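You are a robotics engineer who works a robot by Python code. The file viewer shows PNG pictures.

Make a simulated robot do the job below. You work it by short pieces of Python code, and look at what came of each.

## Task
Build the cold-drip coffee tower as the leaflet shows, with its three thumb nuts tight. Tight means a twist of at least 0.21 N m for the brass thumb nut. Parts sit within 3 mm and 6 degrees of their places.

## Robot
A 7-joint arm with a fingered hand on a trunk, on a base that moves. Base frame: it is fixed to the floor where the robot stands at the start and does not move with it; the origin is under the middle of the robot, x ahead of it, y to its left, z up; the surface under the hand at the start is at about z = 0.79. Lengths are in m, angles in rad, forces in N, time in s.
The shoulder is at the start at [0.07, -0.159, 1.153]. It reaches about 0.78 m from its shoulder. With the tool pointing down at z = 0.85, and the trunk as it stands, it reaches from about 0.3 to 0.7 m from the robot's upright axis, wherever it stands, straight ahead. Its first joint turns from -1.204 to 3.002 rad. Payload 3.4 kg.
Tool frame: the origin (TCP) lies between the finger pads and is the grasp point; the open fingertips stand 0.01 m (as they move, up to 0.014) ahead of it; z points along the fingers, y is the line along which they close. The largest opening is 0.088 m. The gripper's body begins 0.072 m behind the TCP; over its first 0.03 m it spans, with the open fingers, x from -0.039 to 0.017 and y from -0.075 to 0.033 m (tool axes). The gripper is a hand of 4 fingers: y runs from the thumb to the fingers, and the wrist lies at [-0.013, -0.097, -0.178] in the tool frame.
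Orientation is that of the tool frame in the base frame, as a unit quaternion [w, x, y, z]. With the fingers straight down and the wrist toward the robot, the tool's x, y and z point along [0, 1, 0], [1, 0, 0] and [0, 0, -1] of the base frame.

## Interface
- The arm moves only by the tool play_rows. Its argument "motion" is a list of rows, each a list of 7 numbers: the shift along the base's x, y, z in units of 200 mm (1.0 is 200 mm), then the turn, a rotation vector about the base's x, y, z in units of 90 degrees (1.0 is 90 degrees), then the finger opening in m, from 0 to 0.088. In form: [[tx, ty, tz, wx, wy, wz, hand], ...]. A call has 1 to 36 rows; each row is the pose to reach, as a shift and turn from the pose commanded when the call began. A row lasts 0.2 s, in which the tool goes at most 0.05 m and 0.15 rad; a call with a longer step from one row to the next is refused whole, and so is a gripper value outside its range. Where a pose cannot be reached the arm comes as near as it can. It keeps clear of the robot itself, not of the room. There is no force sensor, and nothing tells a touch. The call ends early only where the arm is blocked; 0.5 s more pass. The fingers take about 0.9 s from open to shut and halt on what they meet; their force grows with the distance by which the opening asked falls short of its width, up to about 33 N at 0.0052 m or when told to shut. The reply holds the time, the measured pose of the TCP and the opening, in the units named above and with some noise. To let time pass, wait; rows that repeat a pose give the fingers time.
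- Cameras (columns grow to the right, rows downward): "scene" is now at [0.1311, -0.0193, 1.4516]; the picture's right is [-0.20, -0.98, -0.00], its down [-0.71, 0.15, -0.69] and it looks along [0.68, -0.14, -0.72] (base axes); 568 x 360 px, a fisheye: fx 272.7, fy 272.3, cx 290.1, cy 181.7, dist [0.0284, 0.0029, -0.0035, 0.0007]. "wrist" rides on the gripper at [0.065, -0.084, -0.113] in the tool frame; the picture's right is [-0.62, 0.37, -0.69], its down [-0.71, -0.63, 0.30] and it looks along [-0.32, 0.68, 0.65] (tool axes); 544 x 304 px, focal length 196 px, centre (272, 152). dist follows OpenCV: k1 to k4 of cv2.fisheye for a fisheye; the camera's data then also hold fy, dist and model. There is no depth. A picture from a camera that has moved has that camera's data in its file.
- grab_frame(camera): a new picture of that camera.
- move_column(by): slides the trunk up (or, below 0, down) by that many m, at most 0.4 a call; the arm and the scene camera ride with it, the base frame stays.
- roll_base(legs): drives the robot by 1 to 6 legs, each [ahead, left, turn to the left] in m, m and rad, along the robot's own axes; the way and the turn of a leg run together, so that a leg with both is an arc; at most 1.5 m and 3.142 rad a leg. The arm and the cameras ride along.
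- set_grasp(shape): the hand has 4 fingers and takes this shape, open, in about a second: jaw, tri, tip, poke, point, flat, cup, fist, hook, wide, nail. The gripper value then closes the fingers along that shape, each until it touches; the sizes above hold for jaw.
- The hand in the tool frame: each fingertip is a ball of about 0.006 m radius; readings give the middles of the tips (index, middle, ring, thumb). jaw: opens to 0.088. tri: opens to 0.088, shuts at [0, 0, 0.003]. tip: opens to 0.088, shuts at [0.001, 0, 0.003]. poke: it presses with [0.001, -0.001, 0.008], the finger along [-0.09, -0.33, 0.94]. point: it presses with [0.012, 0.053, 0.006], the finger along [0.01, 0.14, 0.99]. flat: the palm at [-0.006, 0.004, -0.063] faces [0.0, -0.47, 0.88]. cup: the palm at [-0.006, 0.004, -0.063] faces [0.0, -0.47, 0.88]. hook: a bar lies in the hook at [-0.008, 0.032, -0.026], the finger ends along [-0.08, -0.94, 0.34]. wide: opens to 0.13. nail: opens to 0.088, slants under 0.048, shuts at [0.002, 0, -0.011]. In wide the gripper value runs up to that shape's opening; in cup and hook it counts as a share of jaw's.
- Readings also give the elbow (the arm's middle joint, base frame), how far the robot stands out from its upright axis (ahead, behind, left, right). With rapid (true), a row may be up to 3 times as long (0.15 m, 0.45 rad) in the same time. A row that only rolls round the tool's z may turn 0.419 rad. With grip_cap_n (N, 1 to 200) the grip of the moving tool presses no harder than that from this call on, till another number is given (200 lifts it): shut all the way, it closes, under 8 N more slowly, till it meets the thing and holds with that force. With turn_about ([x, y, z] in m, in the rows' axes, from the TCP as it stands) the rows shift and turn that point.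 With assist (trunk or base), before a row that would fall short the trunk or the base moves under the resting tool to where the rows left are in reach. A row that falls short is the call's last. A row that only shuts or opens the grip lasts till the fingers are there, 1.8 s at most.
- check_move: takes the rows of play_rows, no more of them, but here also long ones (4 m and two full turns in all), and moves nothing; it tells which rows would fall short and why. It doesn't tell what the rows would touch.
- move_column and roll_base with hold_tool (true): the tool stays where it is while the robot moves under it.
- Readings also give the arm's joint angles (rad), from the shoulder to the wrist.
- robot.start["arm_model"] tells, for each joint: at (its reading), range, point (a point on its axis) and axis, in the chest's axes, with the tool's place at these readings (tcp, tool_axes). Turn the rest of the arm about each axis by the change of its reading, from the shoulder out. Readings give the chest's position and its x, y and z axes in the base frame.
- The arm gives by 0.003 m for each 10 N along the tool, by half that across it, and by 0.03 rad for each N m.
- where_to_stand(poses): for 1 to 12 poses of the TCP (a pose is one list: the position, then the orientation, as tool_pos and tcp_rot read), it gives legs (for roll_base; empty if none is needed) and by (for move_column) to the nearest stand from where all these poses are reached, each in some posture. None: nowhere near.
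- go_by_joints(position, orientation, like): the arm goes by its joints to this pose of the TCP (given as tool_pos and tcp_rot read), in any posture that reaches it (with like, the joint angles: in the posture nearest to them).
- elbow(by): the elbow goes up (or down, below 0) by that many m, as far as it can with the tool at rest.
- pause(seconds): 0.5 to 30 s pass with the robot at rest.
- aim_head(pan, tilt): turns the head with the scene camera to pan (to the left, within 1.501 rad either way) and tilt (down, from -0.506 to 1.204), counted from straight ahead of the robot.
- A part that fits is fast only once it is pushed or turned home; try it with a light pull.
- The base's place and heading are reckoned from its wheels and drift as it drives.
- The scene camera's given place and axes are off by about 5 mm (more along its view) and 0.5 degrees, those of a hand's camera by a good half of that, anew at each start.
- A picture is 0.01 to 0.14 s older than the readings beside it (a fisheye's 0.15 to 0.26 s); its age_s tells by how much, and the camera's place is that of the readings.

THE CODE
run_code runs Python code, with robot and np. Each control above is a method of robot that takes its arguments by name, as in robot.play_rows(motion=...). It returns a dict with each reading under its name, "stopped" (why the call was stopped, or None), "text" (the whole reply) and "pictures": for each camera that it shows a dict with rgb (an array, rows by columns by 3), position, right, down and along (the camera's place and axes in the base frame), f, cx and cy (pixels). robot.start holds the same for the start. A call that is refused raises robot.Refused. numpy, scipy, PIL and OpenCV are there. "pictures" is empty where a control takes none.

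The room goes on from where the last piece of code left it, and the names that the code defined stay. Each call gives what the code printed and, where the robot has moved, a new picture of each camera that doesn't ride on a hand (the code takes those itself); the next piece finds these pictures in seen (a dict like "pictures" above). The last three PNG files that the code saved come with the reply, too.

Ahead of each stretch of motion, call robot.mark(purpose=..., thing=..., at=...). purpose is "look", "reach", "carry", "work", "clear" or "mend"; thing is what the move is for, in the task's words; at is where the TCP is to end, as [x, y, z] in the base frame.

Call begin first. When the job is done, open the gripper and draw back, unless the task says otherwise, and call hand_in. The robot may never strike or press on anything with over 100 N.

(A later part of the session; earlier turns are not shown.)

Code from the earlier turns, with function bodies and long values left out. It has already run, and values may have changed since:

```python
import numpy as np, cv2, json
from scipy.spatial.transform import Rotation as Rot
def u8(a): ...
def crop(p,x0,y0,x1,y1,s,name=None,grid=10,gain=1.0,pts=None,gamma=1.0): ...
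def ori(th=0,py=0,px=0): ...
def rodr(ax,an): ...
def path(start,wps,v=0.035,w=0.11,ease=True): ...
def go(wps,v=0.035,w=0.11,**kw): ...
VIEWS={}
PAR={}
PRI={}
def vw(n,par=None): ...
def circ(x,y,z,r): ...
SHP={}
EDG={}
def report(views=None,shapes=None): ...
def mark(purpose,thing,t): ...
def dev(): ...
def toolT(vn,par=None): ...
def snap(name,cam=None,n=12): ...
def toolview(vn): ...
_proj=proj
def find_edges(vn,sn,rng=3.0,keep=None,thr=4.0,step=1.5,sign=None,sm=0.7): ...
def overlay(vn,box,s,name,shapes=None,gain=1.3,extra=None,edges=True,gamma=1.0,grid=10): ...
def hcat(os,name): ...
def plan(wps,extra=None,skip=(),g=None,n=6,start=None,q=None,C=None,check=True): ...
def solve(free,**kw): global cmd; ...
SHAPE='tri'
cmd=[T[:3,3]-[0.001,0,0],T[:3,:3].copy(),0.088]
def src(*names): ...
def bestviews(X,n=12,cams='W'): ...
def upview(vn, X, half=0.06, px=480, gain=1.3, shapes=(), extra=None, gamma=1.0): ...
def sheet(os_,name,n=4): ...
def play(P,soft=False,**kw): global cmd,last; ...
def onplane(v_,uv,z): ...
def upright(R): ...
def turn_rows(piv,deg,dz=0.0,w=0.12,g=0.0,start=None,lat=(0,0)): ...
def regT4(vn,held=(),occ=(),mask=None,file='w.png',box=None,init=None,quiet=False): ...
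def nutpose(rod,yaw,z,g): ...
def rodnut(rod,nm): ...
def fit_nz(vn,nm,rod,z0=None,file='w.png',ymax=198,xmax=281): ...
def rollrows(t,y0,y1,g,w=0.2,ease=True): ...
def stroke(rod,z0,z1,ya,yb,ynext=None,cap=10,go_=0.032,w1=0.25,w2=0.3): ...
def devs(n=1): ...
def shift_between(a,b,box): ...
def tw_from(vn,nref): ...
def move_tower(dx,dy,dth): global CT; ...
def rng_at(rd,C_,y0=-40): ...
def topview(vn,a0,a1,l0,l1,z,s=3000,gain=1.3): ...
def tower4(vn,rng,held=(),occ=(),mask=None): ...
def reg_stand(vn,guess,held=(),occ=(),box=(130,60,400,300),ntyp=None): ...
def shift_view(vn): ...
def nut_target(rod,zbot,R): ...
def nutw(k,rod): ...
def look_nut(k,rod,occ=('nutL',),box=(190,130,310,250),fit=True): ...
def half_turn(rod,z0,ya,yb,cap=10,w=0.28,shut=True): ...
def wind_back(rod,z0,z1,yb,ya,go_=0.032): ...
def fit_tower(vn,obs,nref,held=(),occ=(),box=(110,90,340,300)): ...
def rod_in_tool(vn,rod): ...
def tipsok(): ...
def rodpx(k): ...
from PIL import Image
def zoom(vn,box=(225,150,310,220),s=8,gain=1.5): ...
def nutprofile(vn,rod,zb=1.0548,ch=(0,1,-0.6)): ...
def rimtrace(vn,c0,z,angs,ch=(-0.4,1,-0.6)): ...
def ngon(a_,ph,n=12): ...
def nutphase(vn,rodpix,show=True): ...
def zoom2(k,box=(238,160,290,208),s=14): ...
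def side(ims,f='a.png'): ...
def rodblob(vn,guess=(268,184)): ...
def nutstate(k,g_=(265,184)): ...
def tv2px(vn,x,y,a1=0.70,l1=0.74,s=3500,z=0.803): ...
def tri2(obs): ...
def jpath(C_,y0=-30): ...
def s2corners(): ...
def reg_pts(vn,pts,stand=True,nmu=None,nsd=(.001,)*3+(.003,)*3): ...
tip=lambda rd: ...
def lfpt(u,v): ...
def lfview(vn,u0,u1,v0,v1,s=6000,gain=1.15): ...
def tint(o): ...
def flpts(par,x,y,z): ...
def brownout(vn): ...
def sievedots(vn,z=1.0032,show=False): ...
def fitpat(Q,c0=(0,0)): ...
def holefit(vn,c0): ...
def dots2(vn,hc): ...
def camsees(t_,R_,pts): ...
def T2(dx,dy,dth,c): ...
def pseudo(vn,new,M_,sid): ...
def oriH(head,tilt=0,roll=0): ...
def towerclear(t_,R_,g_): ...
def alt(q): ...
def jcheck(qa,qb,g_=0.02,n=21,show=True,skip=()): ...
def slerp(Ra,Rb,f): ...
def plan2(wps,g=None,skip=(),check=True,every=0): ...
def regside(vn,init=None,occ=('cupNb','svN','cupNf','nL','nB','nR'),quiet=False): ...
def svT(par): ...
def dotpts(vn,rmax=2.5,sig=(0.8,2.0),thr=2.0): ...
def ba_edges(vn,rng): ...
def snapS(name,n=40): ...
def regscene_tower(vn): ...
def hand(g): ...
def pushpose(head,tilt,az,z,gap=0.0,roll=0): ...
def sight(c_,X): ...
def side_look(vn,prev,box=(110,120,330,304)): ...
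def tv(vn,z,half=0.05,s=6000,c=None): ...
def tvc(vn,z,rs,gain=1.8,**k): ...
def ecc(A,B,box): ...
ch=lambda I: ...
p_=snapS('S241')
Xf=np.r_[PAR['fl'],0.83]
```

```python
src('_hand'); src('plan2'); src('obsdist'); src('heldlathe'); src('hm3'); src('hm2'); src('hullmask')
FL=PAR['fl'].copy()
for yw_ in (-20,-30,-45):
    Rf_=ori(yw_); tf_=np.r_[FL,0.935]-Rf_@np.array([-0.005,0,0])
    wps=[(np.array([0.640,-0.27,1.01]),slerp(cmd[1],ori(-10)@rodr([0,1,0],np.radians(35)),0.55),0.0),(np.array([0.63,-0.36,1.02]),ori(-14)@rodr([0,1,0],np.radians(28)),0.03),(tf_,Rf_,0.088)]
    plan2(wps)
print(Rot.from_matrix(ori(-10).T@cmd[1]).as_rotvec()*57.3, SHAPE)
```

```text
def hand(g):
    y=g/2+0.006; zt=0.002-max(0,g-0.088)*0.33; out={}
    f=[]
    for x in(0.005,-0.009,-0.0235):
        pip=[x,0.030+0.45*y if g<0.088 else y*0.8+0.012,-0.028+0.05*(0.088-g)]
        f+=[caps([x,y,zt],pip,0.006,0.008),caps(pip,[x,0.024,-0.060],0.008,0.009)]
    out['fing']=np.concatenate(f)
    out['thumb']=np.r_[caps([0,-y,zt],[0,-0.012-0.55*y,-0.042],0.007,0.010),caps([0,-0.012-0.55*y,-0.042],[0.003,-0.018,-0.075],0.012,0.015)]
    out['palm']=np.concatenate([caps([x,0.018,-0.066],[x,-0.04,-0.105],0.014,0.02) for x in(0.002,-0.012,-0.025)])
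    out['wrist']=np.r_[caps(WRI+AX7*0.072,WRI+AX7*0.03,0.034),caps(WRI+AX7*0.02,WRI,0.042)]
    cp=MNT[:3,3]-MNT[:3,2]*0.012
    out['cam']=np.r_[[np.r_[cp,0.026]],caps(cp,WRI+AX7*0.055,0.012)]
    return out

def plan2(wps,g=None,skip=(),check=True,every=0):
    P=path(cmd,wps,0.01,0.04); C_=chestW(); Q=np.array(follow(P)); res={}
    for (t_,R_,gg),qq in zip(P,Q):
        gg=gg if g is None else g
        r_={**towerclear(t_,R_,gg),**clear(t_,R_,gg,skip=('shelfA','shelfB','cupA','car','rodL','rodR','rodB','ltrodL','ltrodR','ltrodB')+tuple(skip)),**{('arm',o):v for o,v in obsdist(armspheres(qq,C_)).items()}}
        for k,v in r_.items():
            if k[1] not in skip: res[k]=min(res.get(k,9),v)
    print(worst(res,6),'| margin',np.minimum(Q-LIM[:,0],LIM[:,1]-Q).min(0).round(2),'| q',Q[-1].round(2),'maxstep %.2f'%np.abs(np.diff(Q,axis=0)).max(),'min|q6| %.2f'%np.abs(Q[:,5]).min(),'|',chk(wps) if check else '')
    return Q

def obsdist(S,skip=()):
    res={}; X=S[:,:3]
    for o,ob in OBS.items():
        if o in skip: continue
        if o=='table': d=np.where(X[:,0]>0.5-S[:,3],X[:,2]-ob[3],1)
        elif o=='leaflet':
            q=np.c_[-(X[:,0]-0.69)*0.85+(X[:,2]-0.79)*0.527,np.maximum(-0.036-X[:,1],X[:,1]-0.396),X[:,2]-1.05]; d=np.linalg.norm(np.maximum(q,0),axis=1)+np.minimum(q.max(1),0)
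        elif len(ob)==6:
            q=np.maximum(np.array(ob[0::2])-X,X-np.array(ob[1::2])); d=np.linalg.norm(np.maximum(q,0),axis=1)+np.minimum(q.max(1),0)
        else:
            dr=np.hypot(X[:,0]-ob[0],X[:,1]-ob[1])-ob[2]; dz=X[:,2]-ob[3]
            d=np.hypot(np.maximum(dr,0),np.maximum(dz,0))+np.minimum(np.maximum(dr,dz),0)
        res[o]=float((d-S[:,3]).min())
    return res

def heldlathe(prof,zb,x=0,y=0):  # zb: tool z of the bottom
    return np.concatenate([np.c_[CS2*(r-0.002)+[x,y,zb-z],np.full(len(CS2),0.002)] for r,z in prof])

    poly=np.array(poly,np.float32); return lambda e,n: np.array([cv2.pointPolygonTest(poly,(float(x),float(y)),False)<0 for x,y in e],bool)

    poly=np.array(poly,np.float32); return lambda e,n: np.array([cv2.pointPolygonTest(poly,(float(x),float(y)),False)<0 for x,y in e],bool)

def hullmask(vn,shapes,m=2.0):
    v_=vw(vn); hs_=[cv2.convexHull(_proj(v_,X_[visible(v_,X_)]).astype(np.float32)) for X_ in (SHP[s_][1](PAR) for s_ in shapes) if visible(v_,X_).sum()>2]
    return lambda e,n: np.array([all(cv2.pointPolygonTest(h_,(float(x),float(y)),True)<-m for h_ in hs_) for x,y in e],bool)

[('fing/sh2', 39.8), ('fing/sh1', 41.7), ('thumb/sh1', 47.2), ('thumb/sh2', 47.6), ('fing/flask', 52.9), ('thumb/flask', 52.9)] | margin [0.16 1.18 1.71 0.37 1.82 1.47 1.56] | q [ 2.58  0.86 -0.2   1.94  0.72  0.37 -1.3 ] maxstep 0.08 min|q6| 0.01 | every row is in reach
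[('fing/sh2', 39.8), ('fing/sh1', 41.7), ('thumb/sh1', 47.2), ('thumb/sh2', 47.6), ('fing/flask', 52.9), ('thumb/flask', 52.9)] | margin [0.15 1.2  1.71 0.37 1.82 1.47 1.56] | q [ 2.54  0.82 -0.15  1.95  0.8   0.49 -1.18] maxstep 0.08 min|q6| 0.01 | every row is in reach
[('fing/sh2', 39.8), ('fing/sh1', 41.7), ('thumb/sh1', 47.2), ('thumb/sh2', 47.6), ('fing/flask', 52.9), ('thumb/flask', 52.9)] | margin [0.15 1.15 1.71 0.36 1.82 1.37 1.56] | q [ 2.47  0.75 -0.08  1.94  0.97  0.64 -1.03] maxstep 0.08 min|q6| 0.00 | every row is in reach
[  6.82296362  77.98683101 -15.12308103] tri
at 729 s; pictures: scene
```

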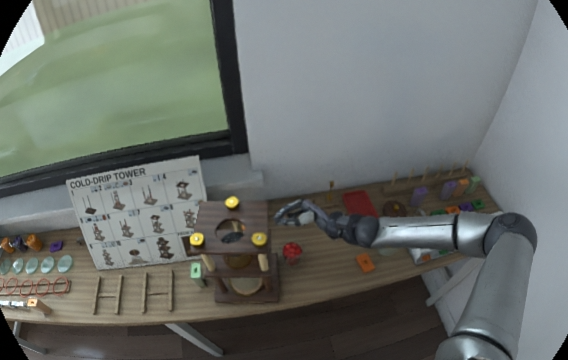

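```python
Rf_=ori(-30); tf_=np.r_[FL,0.930]-Rf_@np.array([-0.005,0,0])
wps=[(np.array([0.640,-0.27,1.01]),slerp(cmd[1],ori(-10)@rodr([0,1,0],np.radians(35)),0.55),0.0),(np.array([0.63,-0.36,1.015]),ori(-14)@rodr([0,1,0],np.radians(28)),0.04),(tf_,Rf_,0.088)]
plan2(wps)
mark('reach','glass flask',np.r_[tf_[:2],0.858])
go(wps,0.035,0.11,grip_cap_n=10); dev()
last=robot.set_grasp(shape='wide'); SHAPE='wide'; print(last['text']); cmd[2]=0.13
snap('W242'); snapS('S242'); dev()
overlay('W242',(120,60,440,304),5,'a.png',shapes=['fl'],edges=False,gain=1.3)
```

```text
[('fing/sh2', 39.7), ('fing/sh1', 41.8), ('thumb/sh1', 47.3), ('thumb/sh2', 47.6), ('fing/flask', 47.9), ('thumb/flask', 48.0)] | margin [0.17 1.23 1.71 0.37 1.82 1.47 1.56] | q [ 2.53  0.84 -0.13  1.95  0.79  0.51 -1.19] maxstep 0.08 min|q6| 0.01 | every row is in reach
t 732.6 pos [ 0.6179 -0.5103  0.929 ] err mm [-0.1  3.  -1. ] mrad [0. 3. 2.] open 0.0792 stopped None
  actual [ 0.6166 -0.5106  0.9289] dev mm [-1.4  2.7 -1.1] mrad [1.7 3.1 0.3]
time: 733.7
tool_pos: [0.4319, -0.6788, 0.9291]
tcp_rot: [-0.001, 0.938, 0.348, -0.002]
opening: 0.1293
shape: wide
fingertips: [[0.0051, 0.0702, -0.012], [-0.0096, 0.0699, -0.0097], [-0.0236, 0.0624, -0.0089], [0.0005, -0.071, -0.0112]]
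joint angles: [2.529, 0.876, -0.112, 1.96, 0.803, 0.541, -1.225]
elbow: [0.1717, -0.595, 1.3358]
trunk travel left (down, up): [-0.828, 0.012]
robot x, y, heading: [0.1084, -0.1751, -0.326]
stands out: [0.54, 0.259, 0.262, 0.449]
chest position: [0.1066, -0.1786, 1.2041]
chest axes: [[0.9466, -0.3223, -0.0004], [0.3223, 0.9466, 0.0016], [-0.0002, -0.0017, 1.0]]
head pan, tilt: [-0.206, 0.808]
  actual [ 0.6162 -0.5104  0.9289] dev mm [-1.8  2.9 -1.1] mrad [0.6 3.9 1.3]
at 734 s; pictures: scene, a.png
```

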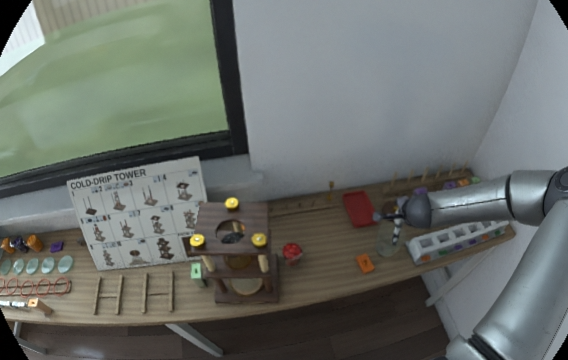

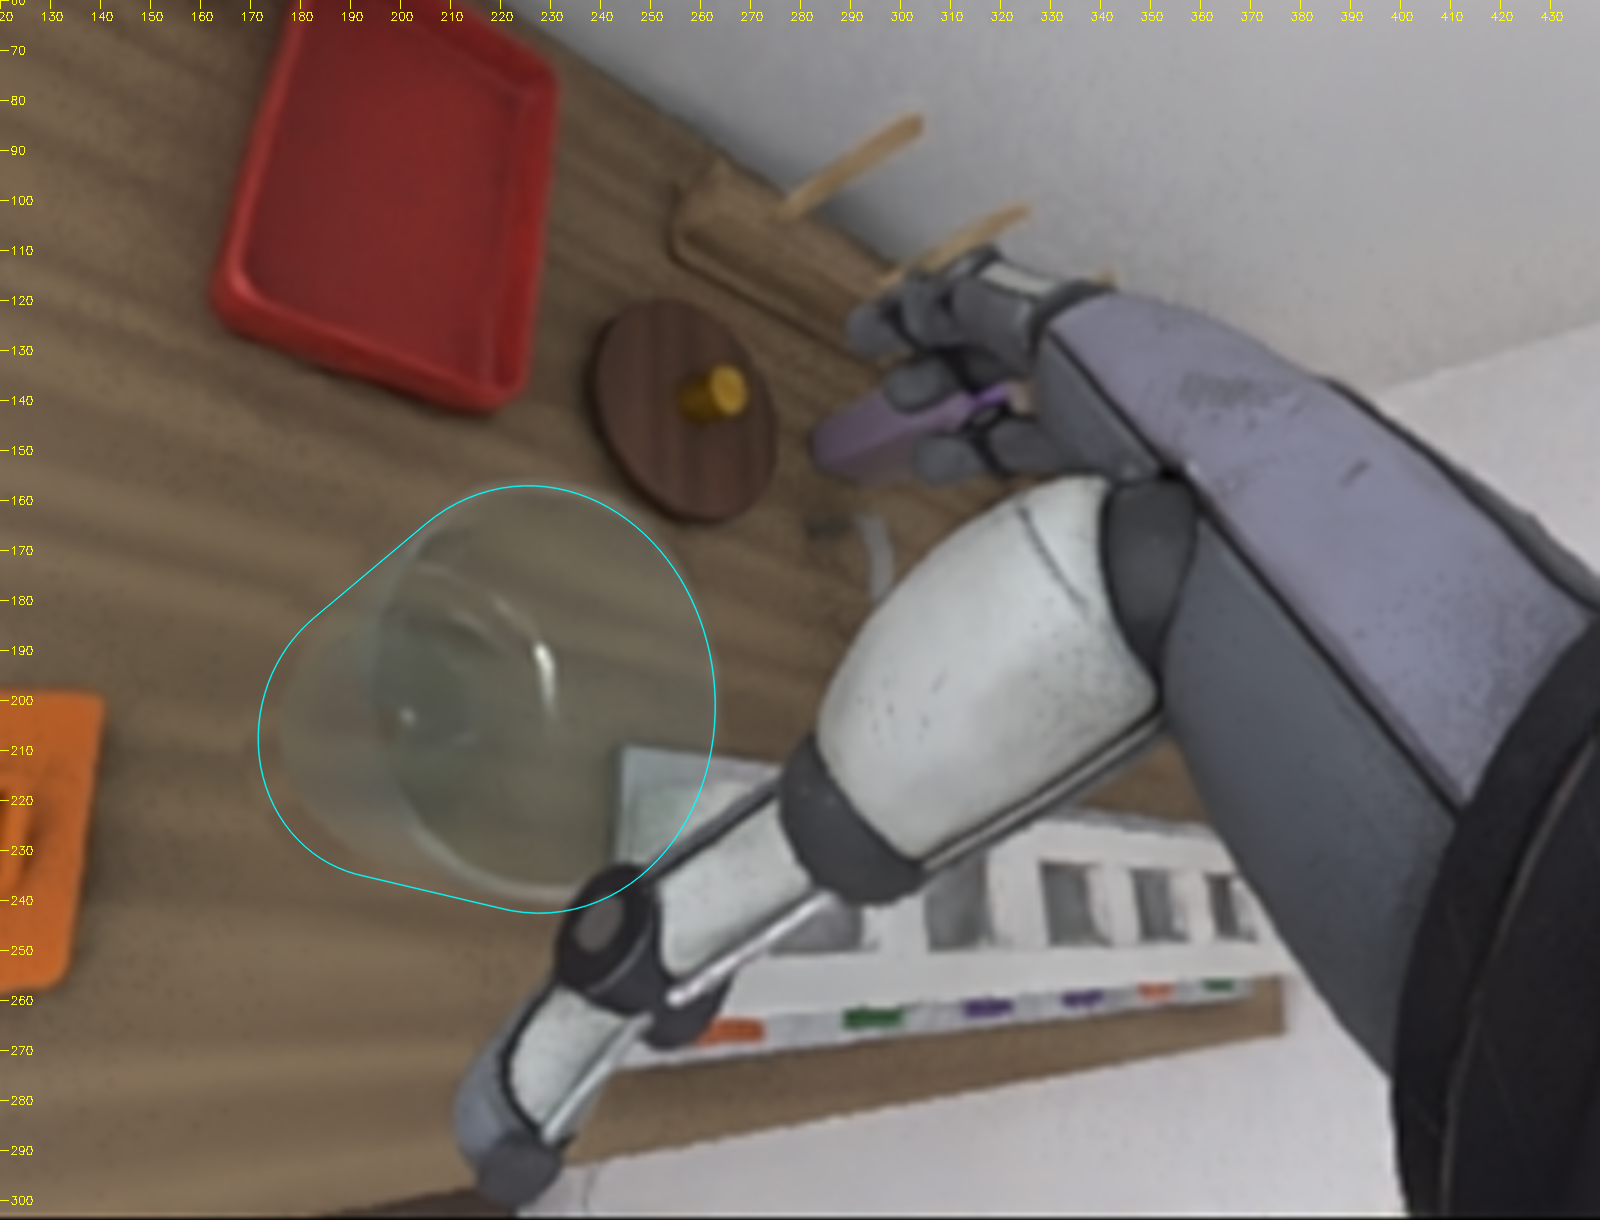

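```python
o1=crop(vw('W242'),160,145,280,255,8,gain=1.5); o2=tint(o1)
hcat([o1,o2],'a.png')
print(SHP['fl'][0], PRI.get('fl'), PRI.get('fld'), [k for k in EDG if k[1]=='fl'])
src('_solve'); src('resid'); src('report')
```

```text
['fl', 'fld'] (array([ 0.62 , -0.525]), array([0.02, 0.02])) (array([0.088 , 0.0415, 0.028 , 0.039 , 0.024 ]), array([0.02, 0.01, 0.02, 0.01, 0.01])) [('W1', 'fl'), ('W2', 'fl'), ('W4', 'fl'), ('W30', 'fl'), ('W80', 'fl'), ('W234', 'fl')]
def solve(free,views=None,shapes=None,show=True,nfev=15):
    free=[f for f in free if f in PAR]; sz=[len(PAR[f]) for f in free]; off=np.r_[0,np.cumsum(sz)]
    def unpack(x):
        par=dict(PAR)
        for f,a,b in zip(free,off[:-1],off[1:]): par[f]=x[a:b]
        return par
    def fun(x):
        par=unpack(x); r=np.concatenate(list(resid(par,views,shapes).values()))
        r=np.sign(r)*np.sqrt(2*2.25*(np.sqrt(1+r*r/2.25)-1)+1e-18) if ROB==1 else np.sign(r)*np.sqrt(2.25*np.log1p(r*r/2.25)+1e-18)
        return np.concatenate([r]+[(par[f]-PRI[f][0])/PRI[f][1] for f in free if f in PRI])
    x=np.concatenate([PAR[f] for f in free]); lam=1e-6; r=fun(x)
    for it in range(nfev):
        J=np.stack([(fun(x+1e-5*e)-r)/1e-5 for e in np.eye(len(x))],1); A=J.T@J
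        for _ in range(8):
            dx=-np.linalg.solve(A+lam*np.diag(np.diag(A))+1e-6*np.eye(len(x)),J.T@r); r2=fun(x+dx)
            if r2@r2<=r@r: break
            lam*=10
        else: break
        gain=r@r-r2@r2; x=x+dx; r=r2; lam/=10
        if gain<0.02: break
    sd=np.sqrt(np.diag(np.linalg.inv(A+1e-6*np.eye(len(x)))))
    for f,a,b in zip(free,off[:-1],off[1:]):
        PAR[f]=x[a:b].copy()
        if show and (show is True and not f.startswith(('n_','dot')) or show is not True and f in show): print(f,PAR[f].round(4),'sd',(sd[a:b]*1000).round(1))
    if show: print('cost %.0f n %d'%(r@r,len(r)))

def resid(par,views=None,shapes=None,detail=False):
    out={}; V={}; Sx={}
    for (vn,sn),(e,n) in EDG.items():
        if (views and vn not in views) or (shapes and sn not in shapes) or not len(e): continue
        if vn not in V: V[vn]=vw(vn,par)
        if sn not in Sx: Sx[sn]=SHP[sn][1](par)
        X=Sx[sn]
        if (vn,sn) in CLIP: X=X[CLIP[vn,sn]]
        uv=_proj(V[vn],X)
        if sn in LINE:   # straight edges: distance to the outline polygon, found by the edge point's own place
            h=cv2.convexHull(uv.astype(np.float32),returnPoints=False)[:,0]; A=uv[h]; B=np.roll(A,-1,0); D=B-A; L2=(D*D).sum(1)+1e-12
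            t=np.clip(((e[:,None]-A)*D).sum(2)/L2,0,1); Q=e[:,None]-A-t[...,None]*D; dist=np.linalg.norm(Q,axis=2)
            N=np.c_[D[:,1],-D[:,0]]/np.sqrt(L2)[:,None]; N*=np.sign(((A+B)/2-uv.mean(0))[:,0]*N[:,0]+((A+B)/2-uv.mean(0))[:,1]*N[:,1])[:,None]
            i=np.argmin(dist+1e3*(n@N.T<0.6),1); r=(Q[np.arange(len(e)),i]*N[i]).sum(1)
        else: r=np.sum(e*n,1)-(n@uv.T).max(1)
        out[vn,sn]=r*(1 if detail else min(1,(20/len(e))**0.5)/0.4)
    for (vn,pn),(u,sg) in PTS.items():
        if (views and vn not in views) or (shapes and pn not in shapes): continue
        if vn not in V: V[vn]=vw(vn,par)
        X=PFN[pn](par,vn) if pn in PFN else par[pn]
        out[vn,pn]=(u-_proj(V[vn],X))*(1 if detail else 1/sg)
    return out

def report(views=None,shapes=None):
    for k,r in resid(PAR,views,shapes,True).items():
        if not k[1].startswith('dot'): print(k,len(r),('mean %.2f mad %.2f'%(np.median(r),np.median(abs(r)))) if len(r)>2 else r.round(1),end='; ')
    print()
at 734 s; pictures: a.png
```

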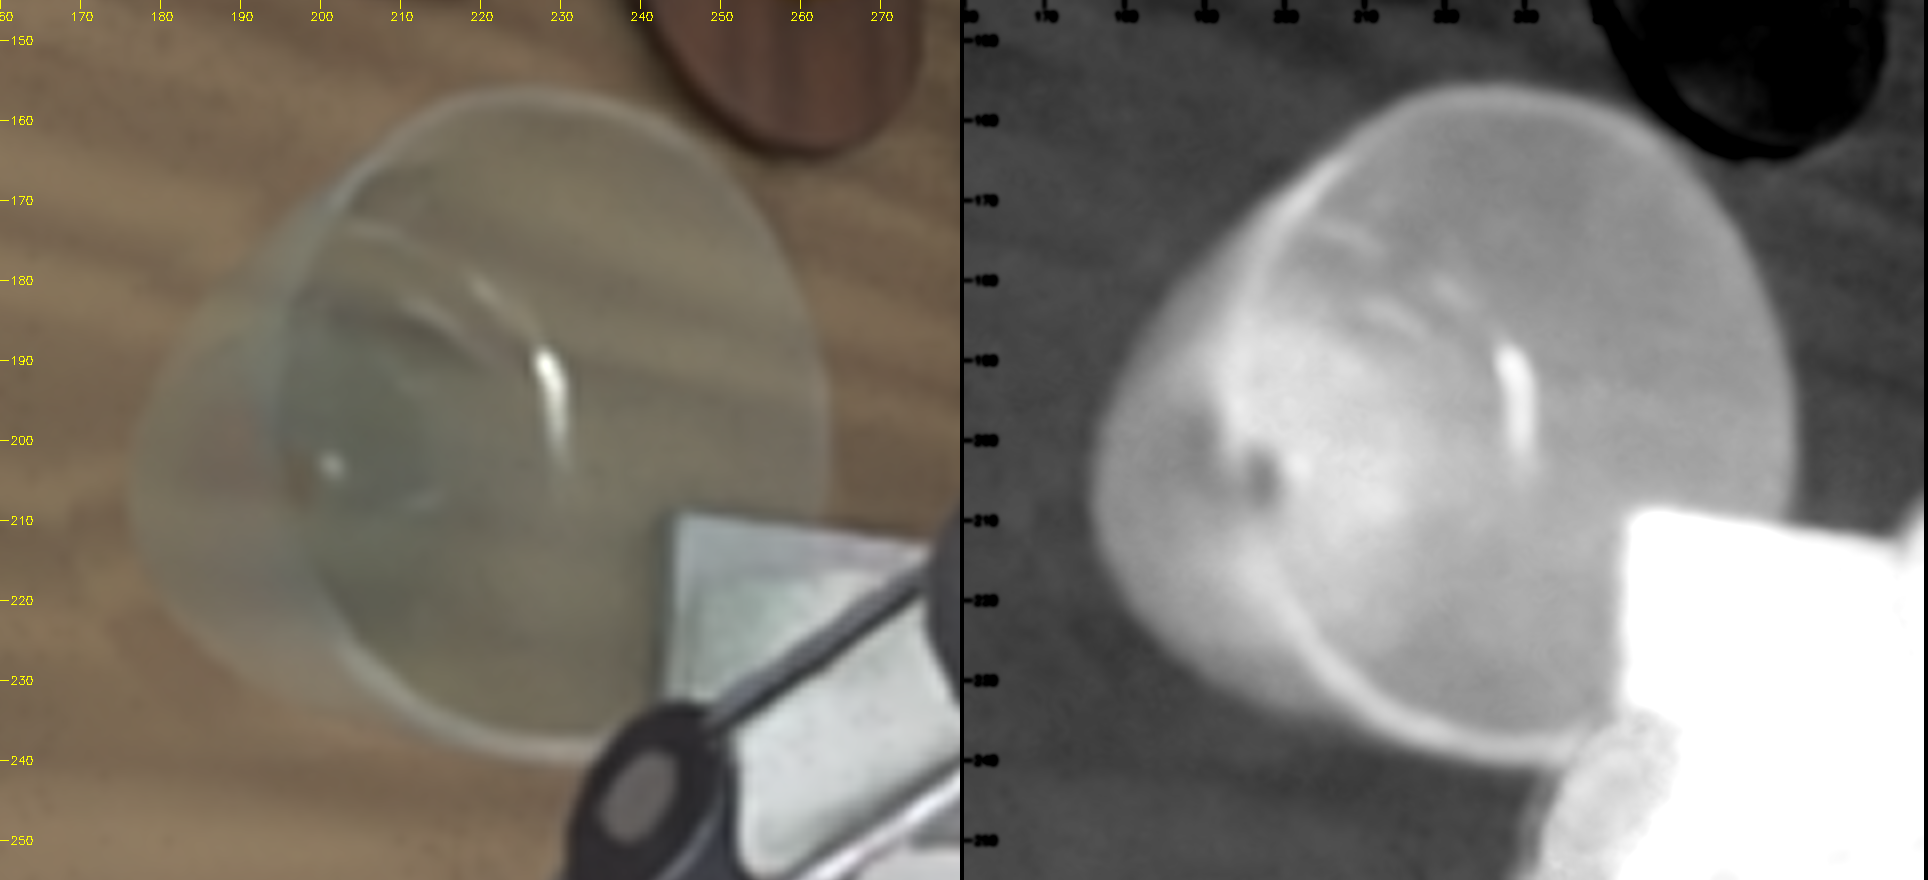

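```python
def ratioim(vn,k=400):
    f=cv2.GaussianBlur(VIEWS[vn]['rgb'].astype(np.float32),(0,0),0.5); r=(f[...,1]+f[...,2])/(2*f[...,0]+4); g=np.clip((r-0.5)*k,0,255); return np.dstack([g,g,g])
def glass_edges(vn,sn,rng=3,keep=None,thr=4,sign=(-1,-1,-1),step=1.5):
    old=VIEWS[vn]['rgb']; kb=brownout(vn); VIEWS[vn]['rgb']=ratioim(vn)
    try: n=find_edges(vn,sn,rng,keep=keep if keep is not None else kb,thr=thr,sign=sign,step=step)
    finally: VIEWS[vn]['rgb']=old
    return n
old_=(PAR['fl'].copy(),PAR['fld'].copy())
for rng_ in (5,3,2):
    print(glass_edges('W242','fl',rng_)); solve(['fl','fld','n_W242'],shapes=['fl'],show=True)
report(shapes=['fl']); print(PAR['n_W242']*1000)
v_=vw('W242'); print(onplane(v_,[(197.5,204.5)],0.7902),onplane(v_,[(197.5,204.5)],0.795),onplane(v_,[(197.5,204.5)],0.80))
overlay('W242',(160,145,280,255),8,'a.png',shapes=['fl'],gain=1.5,extra=np.r_[circ(*PAR['fl'],0.7902+PAR['fld'][0],PAR['fld'][1]),circ(*PAR['fl'],0.7902,PAR['fld'][4]),circ(*PAR['fl'],0.7902,0.004)])
sheet([upview(v_,Xf,0.075,480,1.2,shapes=['fl']) for v_ in ['W4','W30','W242','W80','W1','W94','W227','W235']],'b.png')
```

```text
134
fl [ 0.6153 -0.5177] sd [0.1 0.1]
fld [0.0832 0.0417 0.0155 0.0337 0.0229] sd [0.2 0.1 0.6 0.3 0.3]
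cost 378 n 647
146
fl [ 0.6153 -0.5177] sd [0.1 0.1]
fld [0.0831 0.0417 0.0152 0.0334 0.0229] sd [0.2 0.1 0.6 0.3 0.3]
cost 384 n 659
148
fl [ 0.6153 -0.5177] sd [0.1 0.1]
fld [0.0831 0.0417 0.0156 0.0337 0.0228] sd [0.2 0.1 0.5 0.2 0.3]
cost 364 n 661
('W1', 'fl') 92 mean 0.04 mad 0.32; ('W2', 'fl') 96 mean 0.05 mad 0.36; ('W4', 'fl') 100 mean 0.44 mad 0.57; ('W30', 'fl') 110 mean 0.14 mad 0.44; ('W80', 'fl') 49 mean -0.50 mad 0.63; ('W234', 'fl') 53 mean 0.46 mad 0.58; ('W242', 'fl') 148 mean -0.39 mad 0.55; 
[-1.00189849  1.02101175 -1.51992749 -3.10568673 -3.72342827 -0.04346124]
[[ 0.61549738 -0.51725731  0.7902    ]] [[ 0.61467226 -0.51521916  0.795     ]] [[ 0.61381278 -0.51309609  0.8       ]]
at 734 s; pictures: a.png, b.png
```

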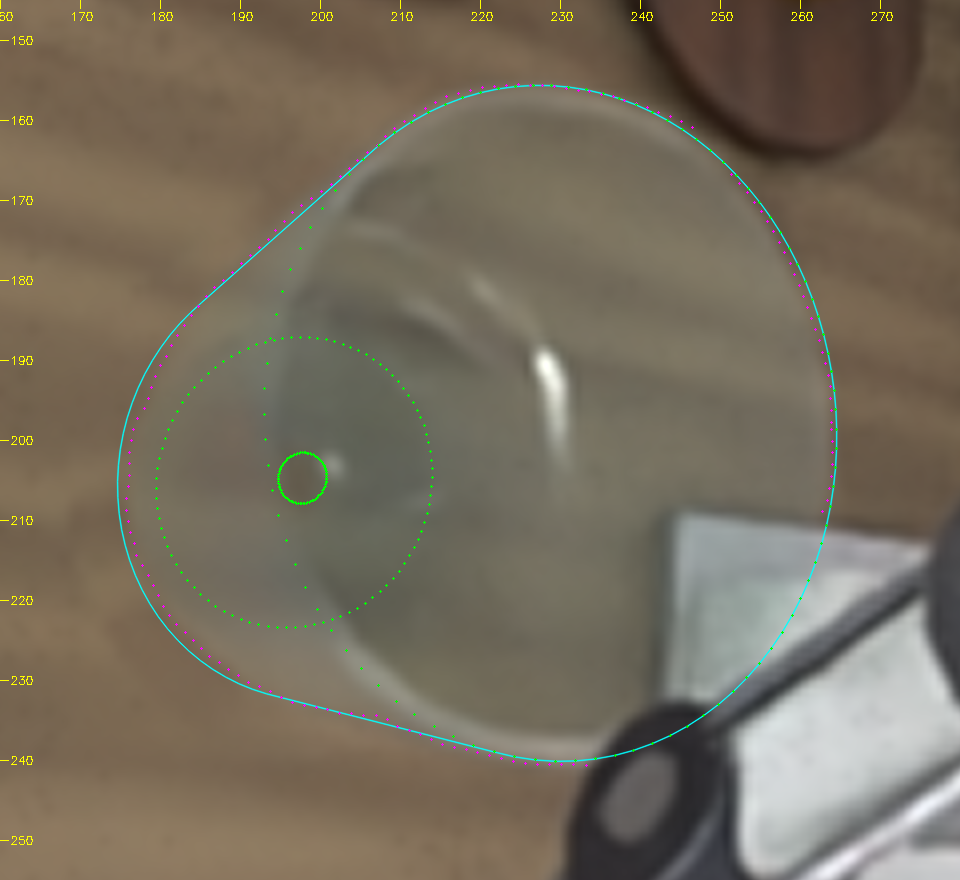

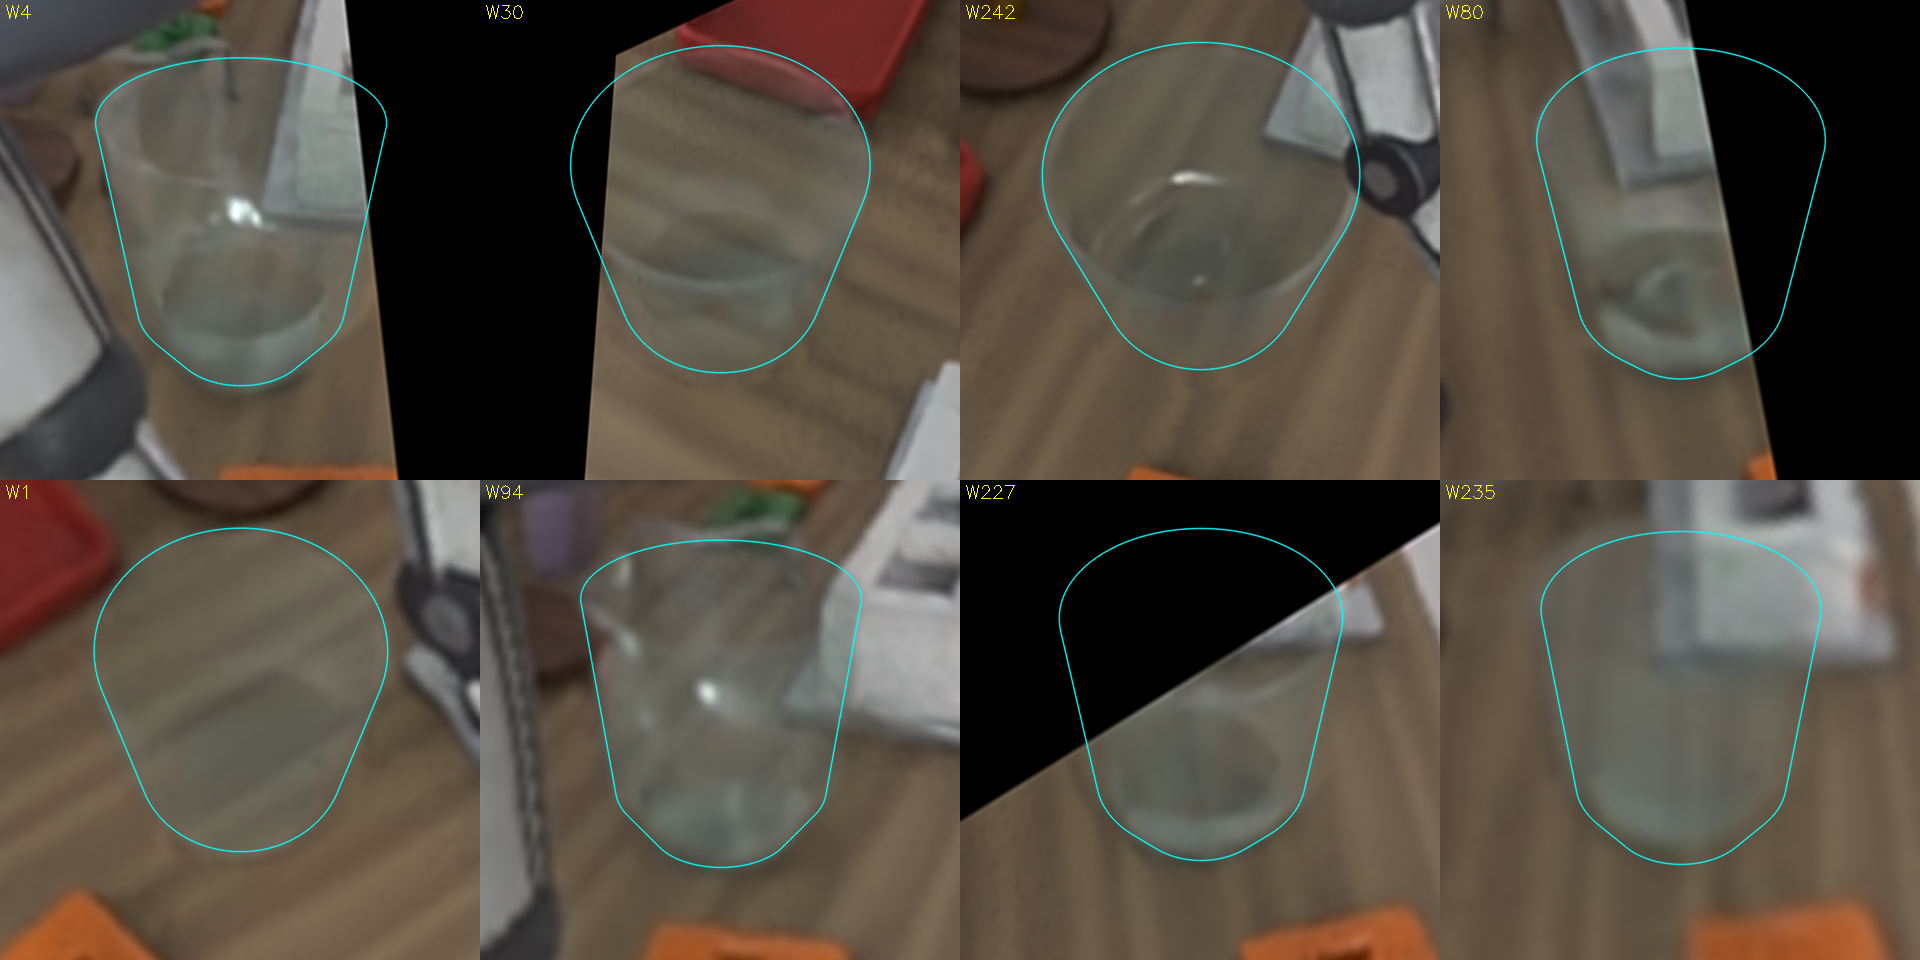

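```python
print('tool-cmd',(toolT('W242')[:3,3]-cmd[0])*1000)
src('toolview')
for vn_ in ['W3','W4','W1','W0','W30']: print(vn_,VIEWS[vn_]['r']['opening'],VIEWS[vn_]['r'].get('shape'),VIEWS[vn_]['r']['fingertips'])
big=[(k,VIEWS[k]['r']['opening'],VIEWS[k]['r'].get('shape')) for k in VIEWS if k[0]=='W' and 'r' in VIEWS[k] and VIEWS[k]['r']['opening']>0.07]; print(big)
def sideplane(vn,x=0,s=6000,y0=-0.09,y1=0.09,z0=-0.09,z1=0.03):
    tv=toolview(vn); zz,yy=np.meshgrid(np.arange(z0,z1,1/s),np.arange(y0,y1,1/s),indexing='ij'); X=np.stack([np.full_like(yy,x),yy,zz],-1).reshape(-1,3)
    uv=_proj(tv,X).reshape(*yy.shape,2).astype(np.float32); o=u8(np.clip(cv2.remap(VIEWS[vn]['rgb'].astype(np.float32),uv[...,0],uv[...,1],cv2.INTER_CUBIC)*1.3,0,255)).copy()
    for y in np.arange(y0,y1,0.01): cv2.line(o,(int((y-y0)*s),0),(int((y-y0)*s),o.shape[0]),(90,90,0),1); cv2.putText(o,'%d'%round(y*1000),(int((y-y0)*s),12),0,0.4,(255,255,0),1)
    for z in np.arange(z0,z1,0.01): cv2.line(o,(0,int((z-z0)*s)),(o.shape[1],int((z-z0)*s)),(90,90,0),1); cv2.putText(o,'%d'%round(z*1000),(0,int((z-z0)*s)),0,0.4,(255,255,0),1)
    for q in VIEWS[vn]['r']['fingertips']: cv2.circle(o,(int((q[1]-y0)*s),int((q[2]-z0)*s)),int(0.006*s),(0,255,255),1)
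    return o
hcat([sideplane('W3',0,5000),sideplane('W242',0,5000)],'a.png')
```

```text
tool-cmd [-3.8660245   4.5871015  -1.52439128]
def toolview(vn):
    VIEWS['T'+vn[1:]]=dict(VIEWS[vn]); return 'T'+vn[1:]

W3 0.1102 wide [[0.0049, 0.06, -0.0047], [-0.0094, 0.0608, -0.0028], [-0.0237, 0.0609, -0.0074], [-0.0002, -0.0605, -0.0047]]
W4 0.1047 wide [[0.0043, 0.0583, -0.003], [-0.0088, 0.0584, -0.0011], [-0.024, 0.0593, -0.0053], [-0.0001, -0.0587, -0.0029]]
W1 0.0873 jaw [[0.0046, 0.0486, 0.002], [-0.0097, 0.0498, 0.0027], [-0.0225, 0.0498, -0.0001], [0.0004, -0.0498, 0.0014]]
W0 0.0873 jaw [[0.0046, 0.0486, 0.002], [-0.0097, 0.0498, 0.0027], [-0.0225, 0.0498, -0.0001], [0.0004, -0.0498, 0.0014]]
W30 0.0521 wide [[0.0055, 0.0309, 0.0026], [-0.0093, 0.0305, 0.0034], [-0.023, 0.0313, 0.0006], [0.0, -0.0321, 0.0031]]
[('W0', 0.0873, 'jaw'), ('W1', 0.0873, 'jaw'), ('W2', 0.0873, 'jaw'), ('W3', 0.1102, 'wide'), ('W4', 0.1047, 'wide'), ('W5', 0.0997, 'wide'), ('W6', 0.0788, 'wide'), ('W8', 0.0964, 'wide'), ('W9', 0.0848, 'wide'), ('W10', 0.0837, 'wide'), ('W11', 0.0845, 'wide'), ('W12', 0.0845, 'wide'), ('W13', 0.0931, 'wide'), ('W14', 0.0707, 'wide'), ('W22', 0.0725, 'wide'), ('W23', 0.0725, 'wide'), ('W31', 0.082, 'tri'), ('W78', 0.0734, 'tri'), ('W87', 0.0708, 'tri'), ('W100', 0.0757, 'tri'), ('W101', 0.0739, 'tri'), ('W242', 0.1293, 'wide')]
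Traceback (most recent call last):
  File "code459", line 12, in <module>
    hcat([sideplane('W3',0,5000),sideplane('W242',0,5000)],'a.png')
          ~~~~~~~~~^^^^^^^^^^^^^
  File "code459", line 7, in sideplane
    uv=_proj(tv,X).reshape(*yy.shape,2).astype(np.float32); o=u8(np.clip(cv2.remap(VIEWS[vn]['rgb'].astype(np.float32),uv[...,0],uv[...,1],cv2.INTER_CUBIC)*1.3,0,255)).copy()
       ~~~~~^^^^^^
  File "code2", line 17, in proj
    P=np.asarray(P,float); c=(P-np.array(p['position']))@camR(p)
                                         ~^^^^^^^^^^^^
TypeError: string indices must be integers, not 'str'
at 734 s; pictures: none, as the robot has not moved
```

```python
def sideplane(vn,x=0,s=6000,y0=-0.09,y1=0.09,z0=-0.09,z1=0.03):
    tv=vw(toolview(vn)); zz,yy=np.meshgrid(np.arange(z0,z1,1/s),np.arange(y0,y1,1/s),indexing='ij'); X=np.stack([np.full_like(yy,x),yy,zz],-1).reshape(-1,3)
    uv=_proj(tv,X).reshape(*yy.shape,2).astype(np.float32); o=u8(np.clip(cv2.remap(VIEWS[vn]['rgb'].astype(np.float32),uv[...,0],uv[...,1],cv2.INTER_CUBIC)*1.3,0,255)).copy()
    for y in np.arange(y0,y1,0.01): cv2.line(o,(int((y-y0)*s),0),(int((y-y0)*s),o.shape[0]),(90,90,0),1); cv2.putText(o,'%d'%round(y*1000),(int((y-y0)*s),12),0,0.4,(255,255,0),1)
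    for z in np.arange(z0,z1,0.01): cv2.line(o,(0,int((z-z0)*s)),(o.shape[1],int((z-z0)*s)),(90,90,0),1); cv2.putText(o,'%d'%round(z*1000),(0,int((z-z0)*s)),0,0.4,(255,255,0),1)
    for q in VIEWS[vn]['r']['fingertips']: cv2.circle(o,(int((q[1]-y0)*s),int((q[2]-z0)*s)),int(0.006*s),(0,255,255),1)
    return o
sheet([sideplane('W6',0,5000),sideplane('W11',0,5000),sideplane('W22',0,5000),sideplane('W1',0,5000)],'a.png',2)
```

```text
at 734 s; pictures: a.png
```

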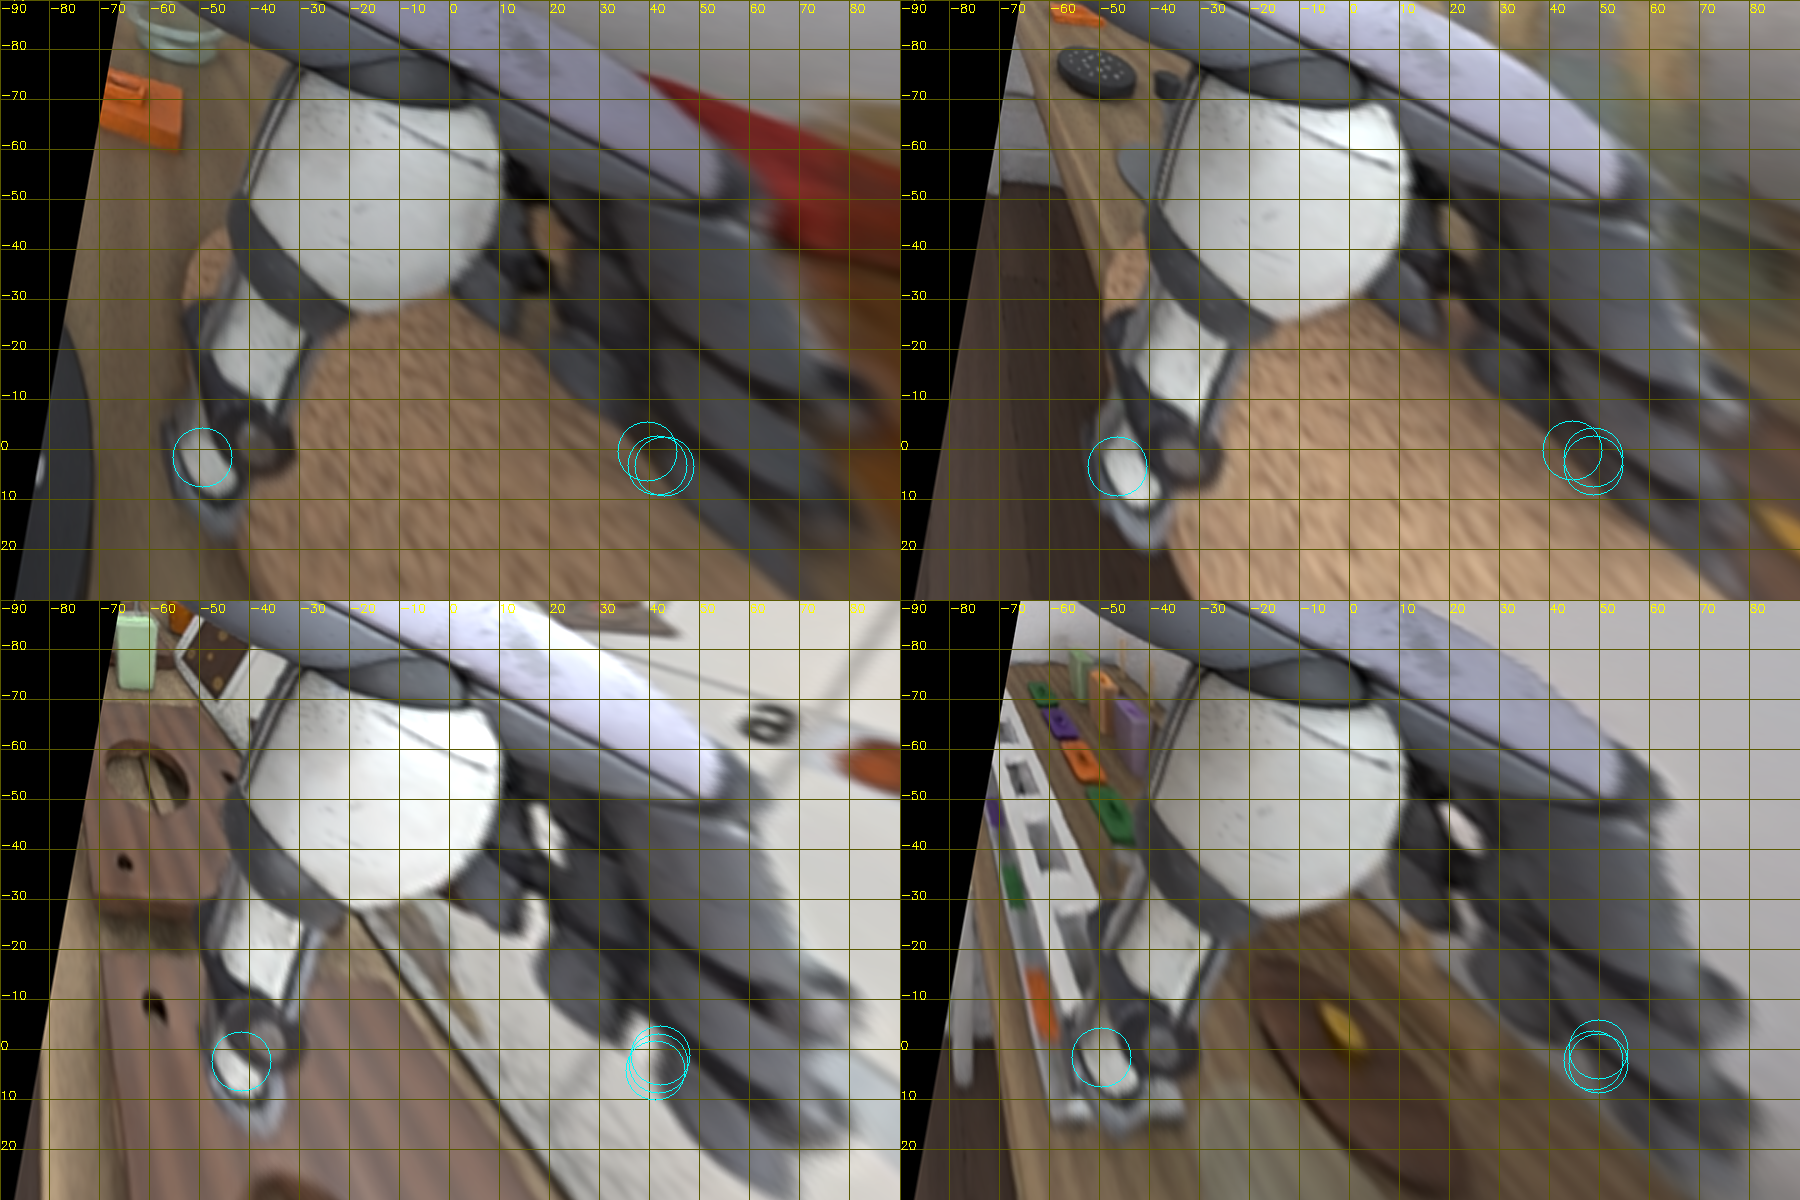

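```python
FL=PAR['fl'].copy(); off_=np.array([-0.0025,0.0024,-0.0005])
tg_=np.r_[FL,0.862]-Rf_@np.array([-0.005,-0.001,0])-off_
wps=[(np.r_[tg_[:2],0.895],Rf_,0.112),(tg_,Rf_,0.104)]
plan(wps,skip=('flask',))
mark('reach','glass flask',tg_)
play(path(cmd,wps,0.02,0.1)+[(tg_,Rf_,0.104)],grip_cap_n=10); dev()
snap('W243')
overlay('W243',(150,90,380,304),6,'a.png',shapes=['fl'],edges=False,gain=1.3,extra=np.r_[circ(*PAR['fl'],0.7902+PAR['fld'][0],PAR['fld'][1]),circ(*PAR['fl'],0.7902,0.004)])
Image.fromarray(tint(crop(vw('W243'),150,90,380,304,6,gain=1.3))).save('b.png')
```

```text
[('fing/mold', 34.1), ('palm/mold', 64.4), ('thumb/table', 68.8), ('fing/table', 69.8), ('thumb/mold', 89.0), ('wrist/mold', 115.2)] | margin [0.46 1.29 2.46 0.58 2.07 1.44 1.78] | q [ 2.2   0.98  0.09  1.82  0.6   0.57 -1.12] sw 38 | every row is in reach
t 735.4 pos [ 0.6196 -0.5139  0.8614] err mm [-1.6  2.3 -1.1] mrad [-1.  4.  2.] open 0.1033 stopped None
  actual [ 0.6195 -0.5137  0.8613] dev mm [-1.7  2.5 -1.2] mrad [0.4 3.6 2. ]
at 735 s; pictures: scene, a.png, b.png
```

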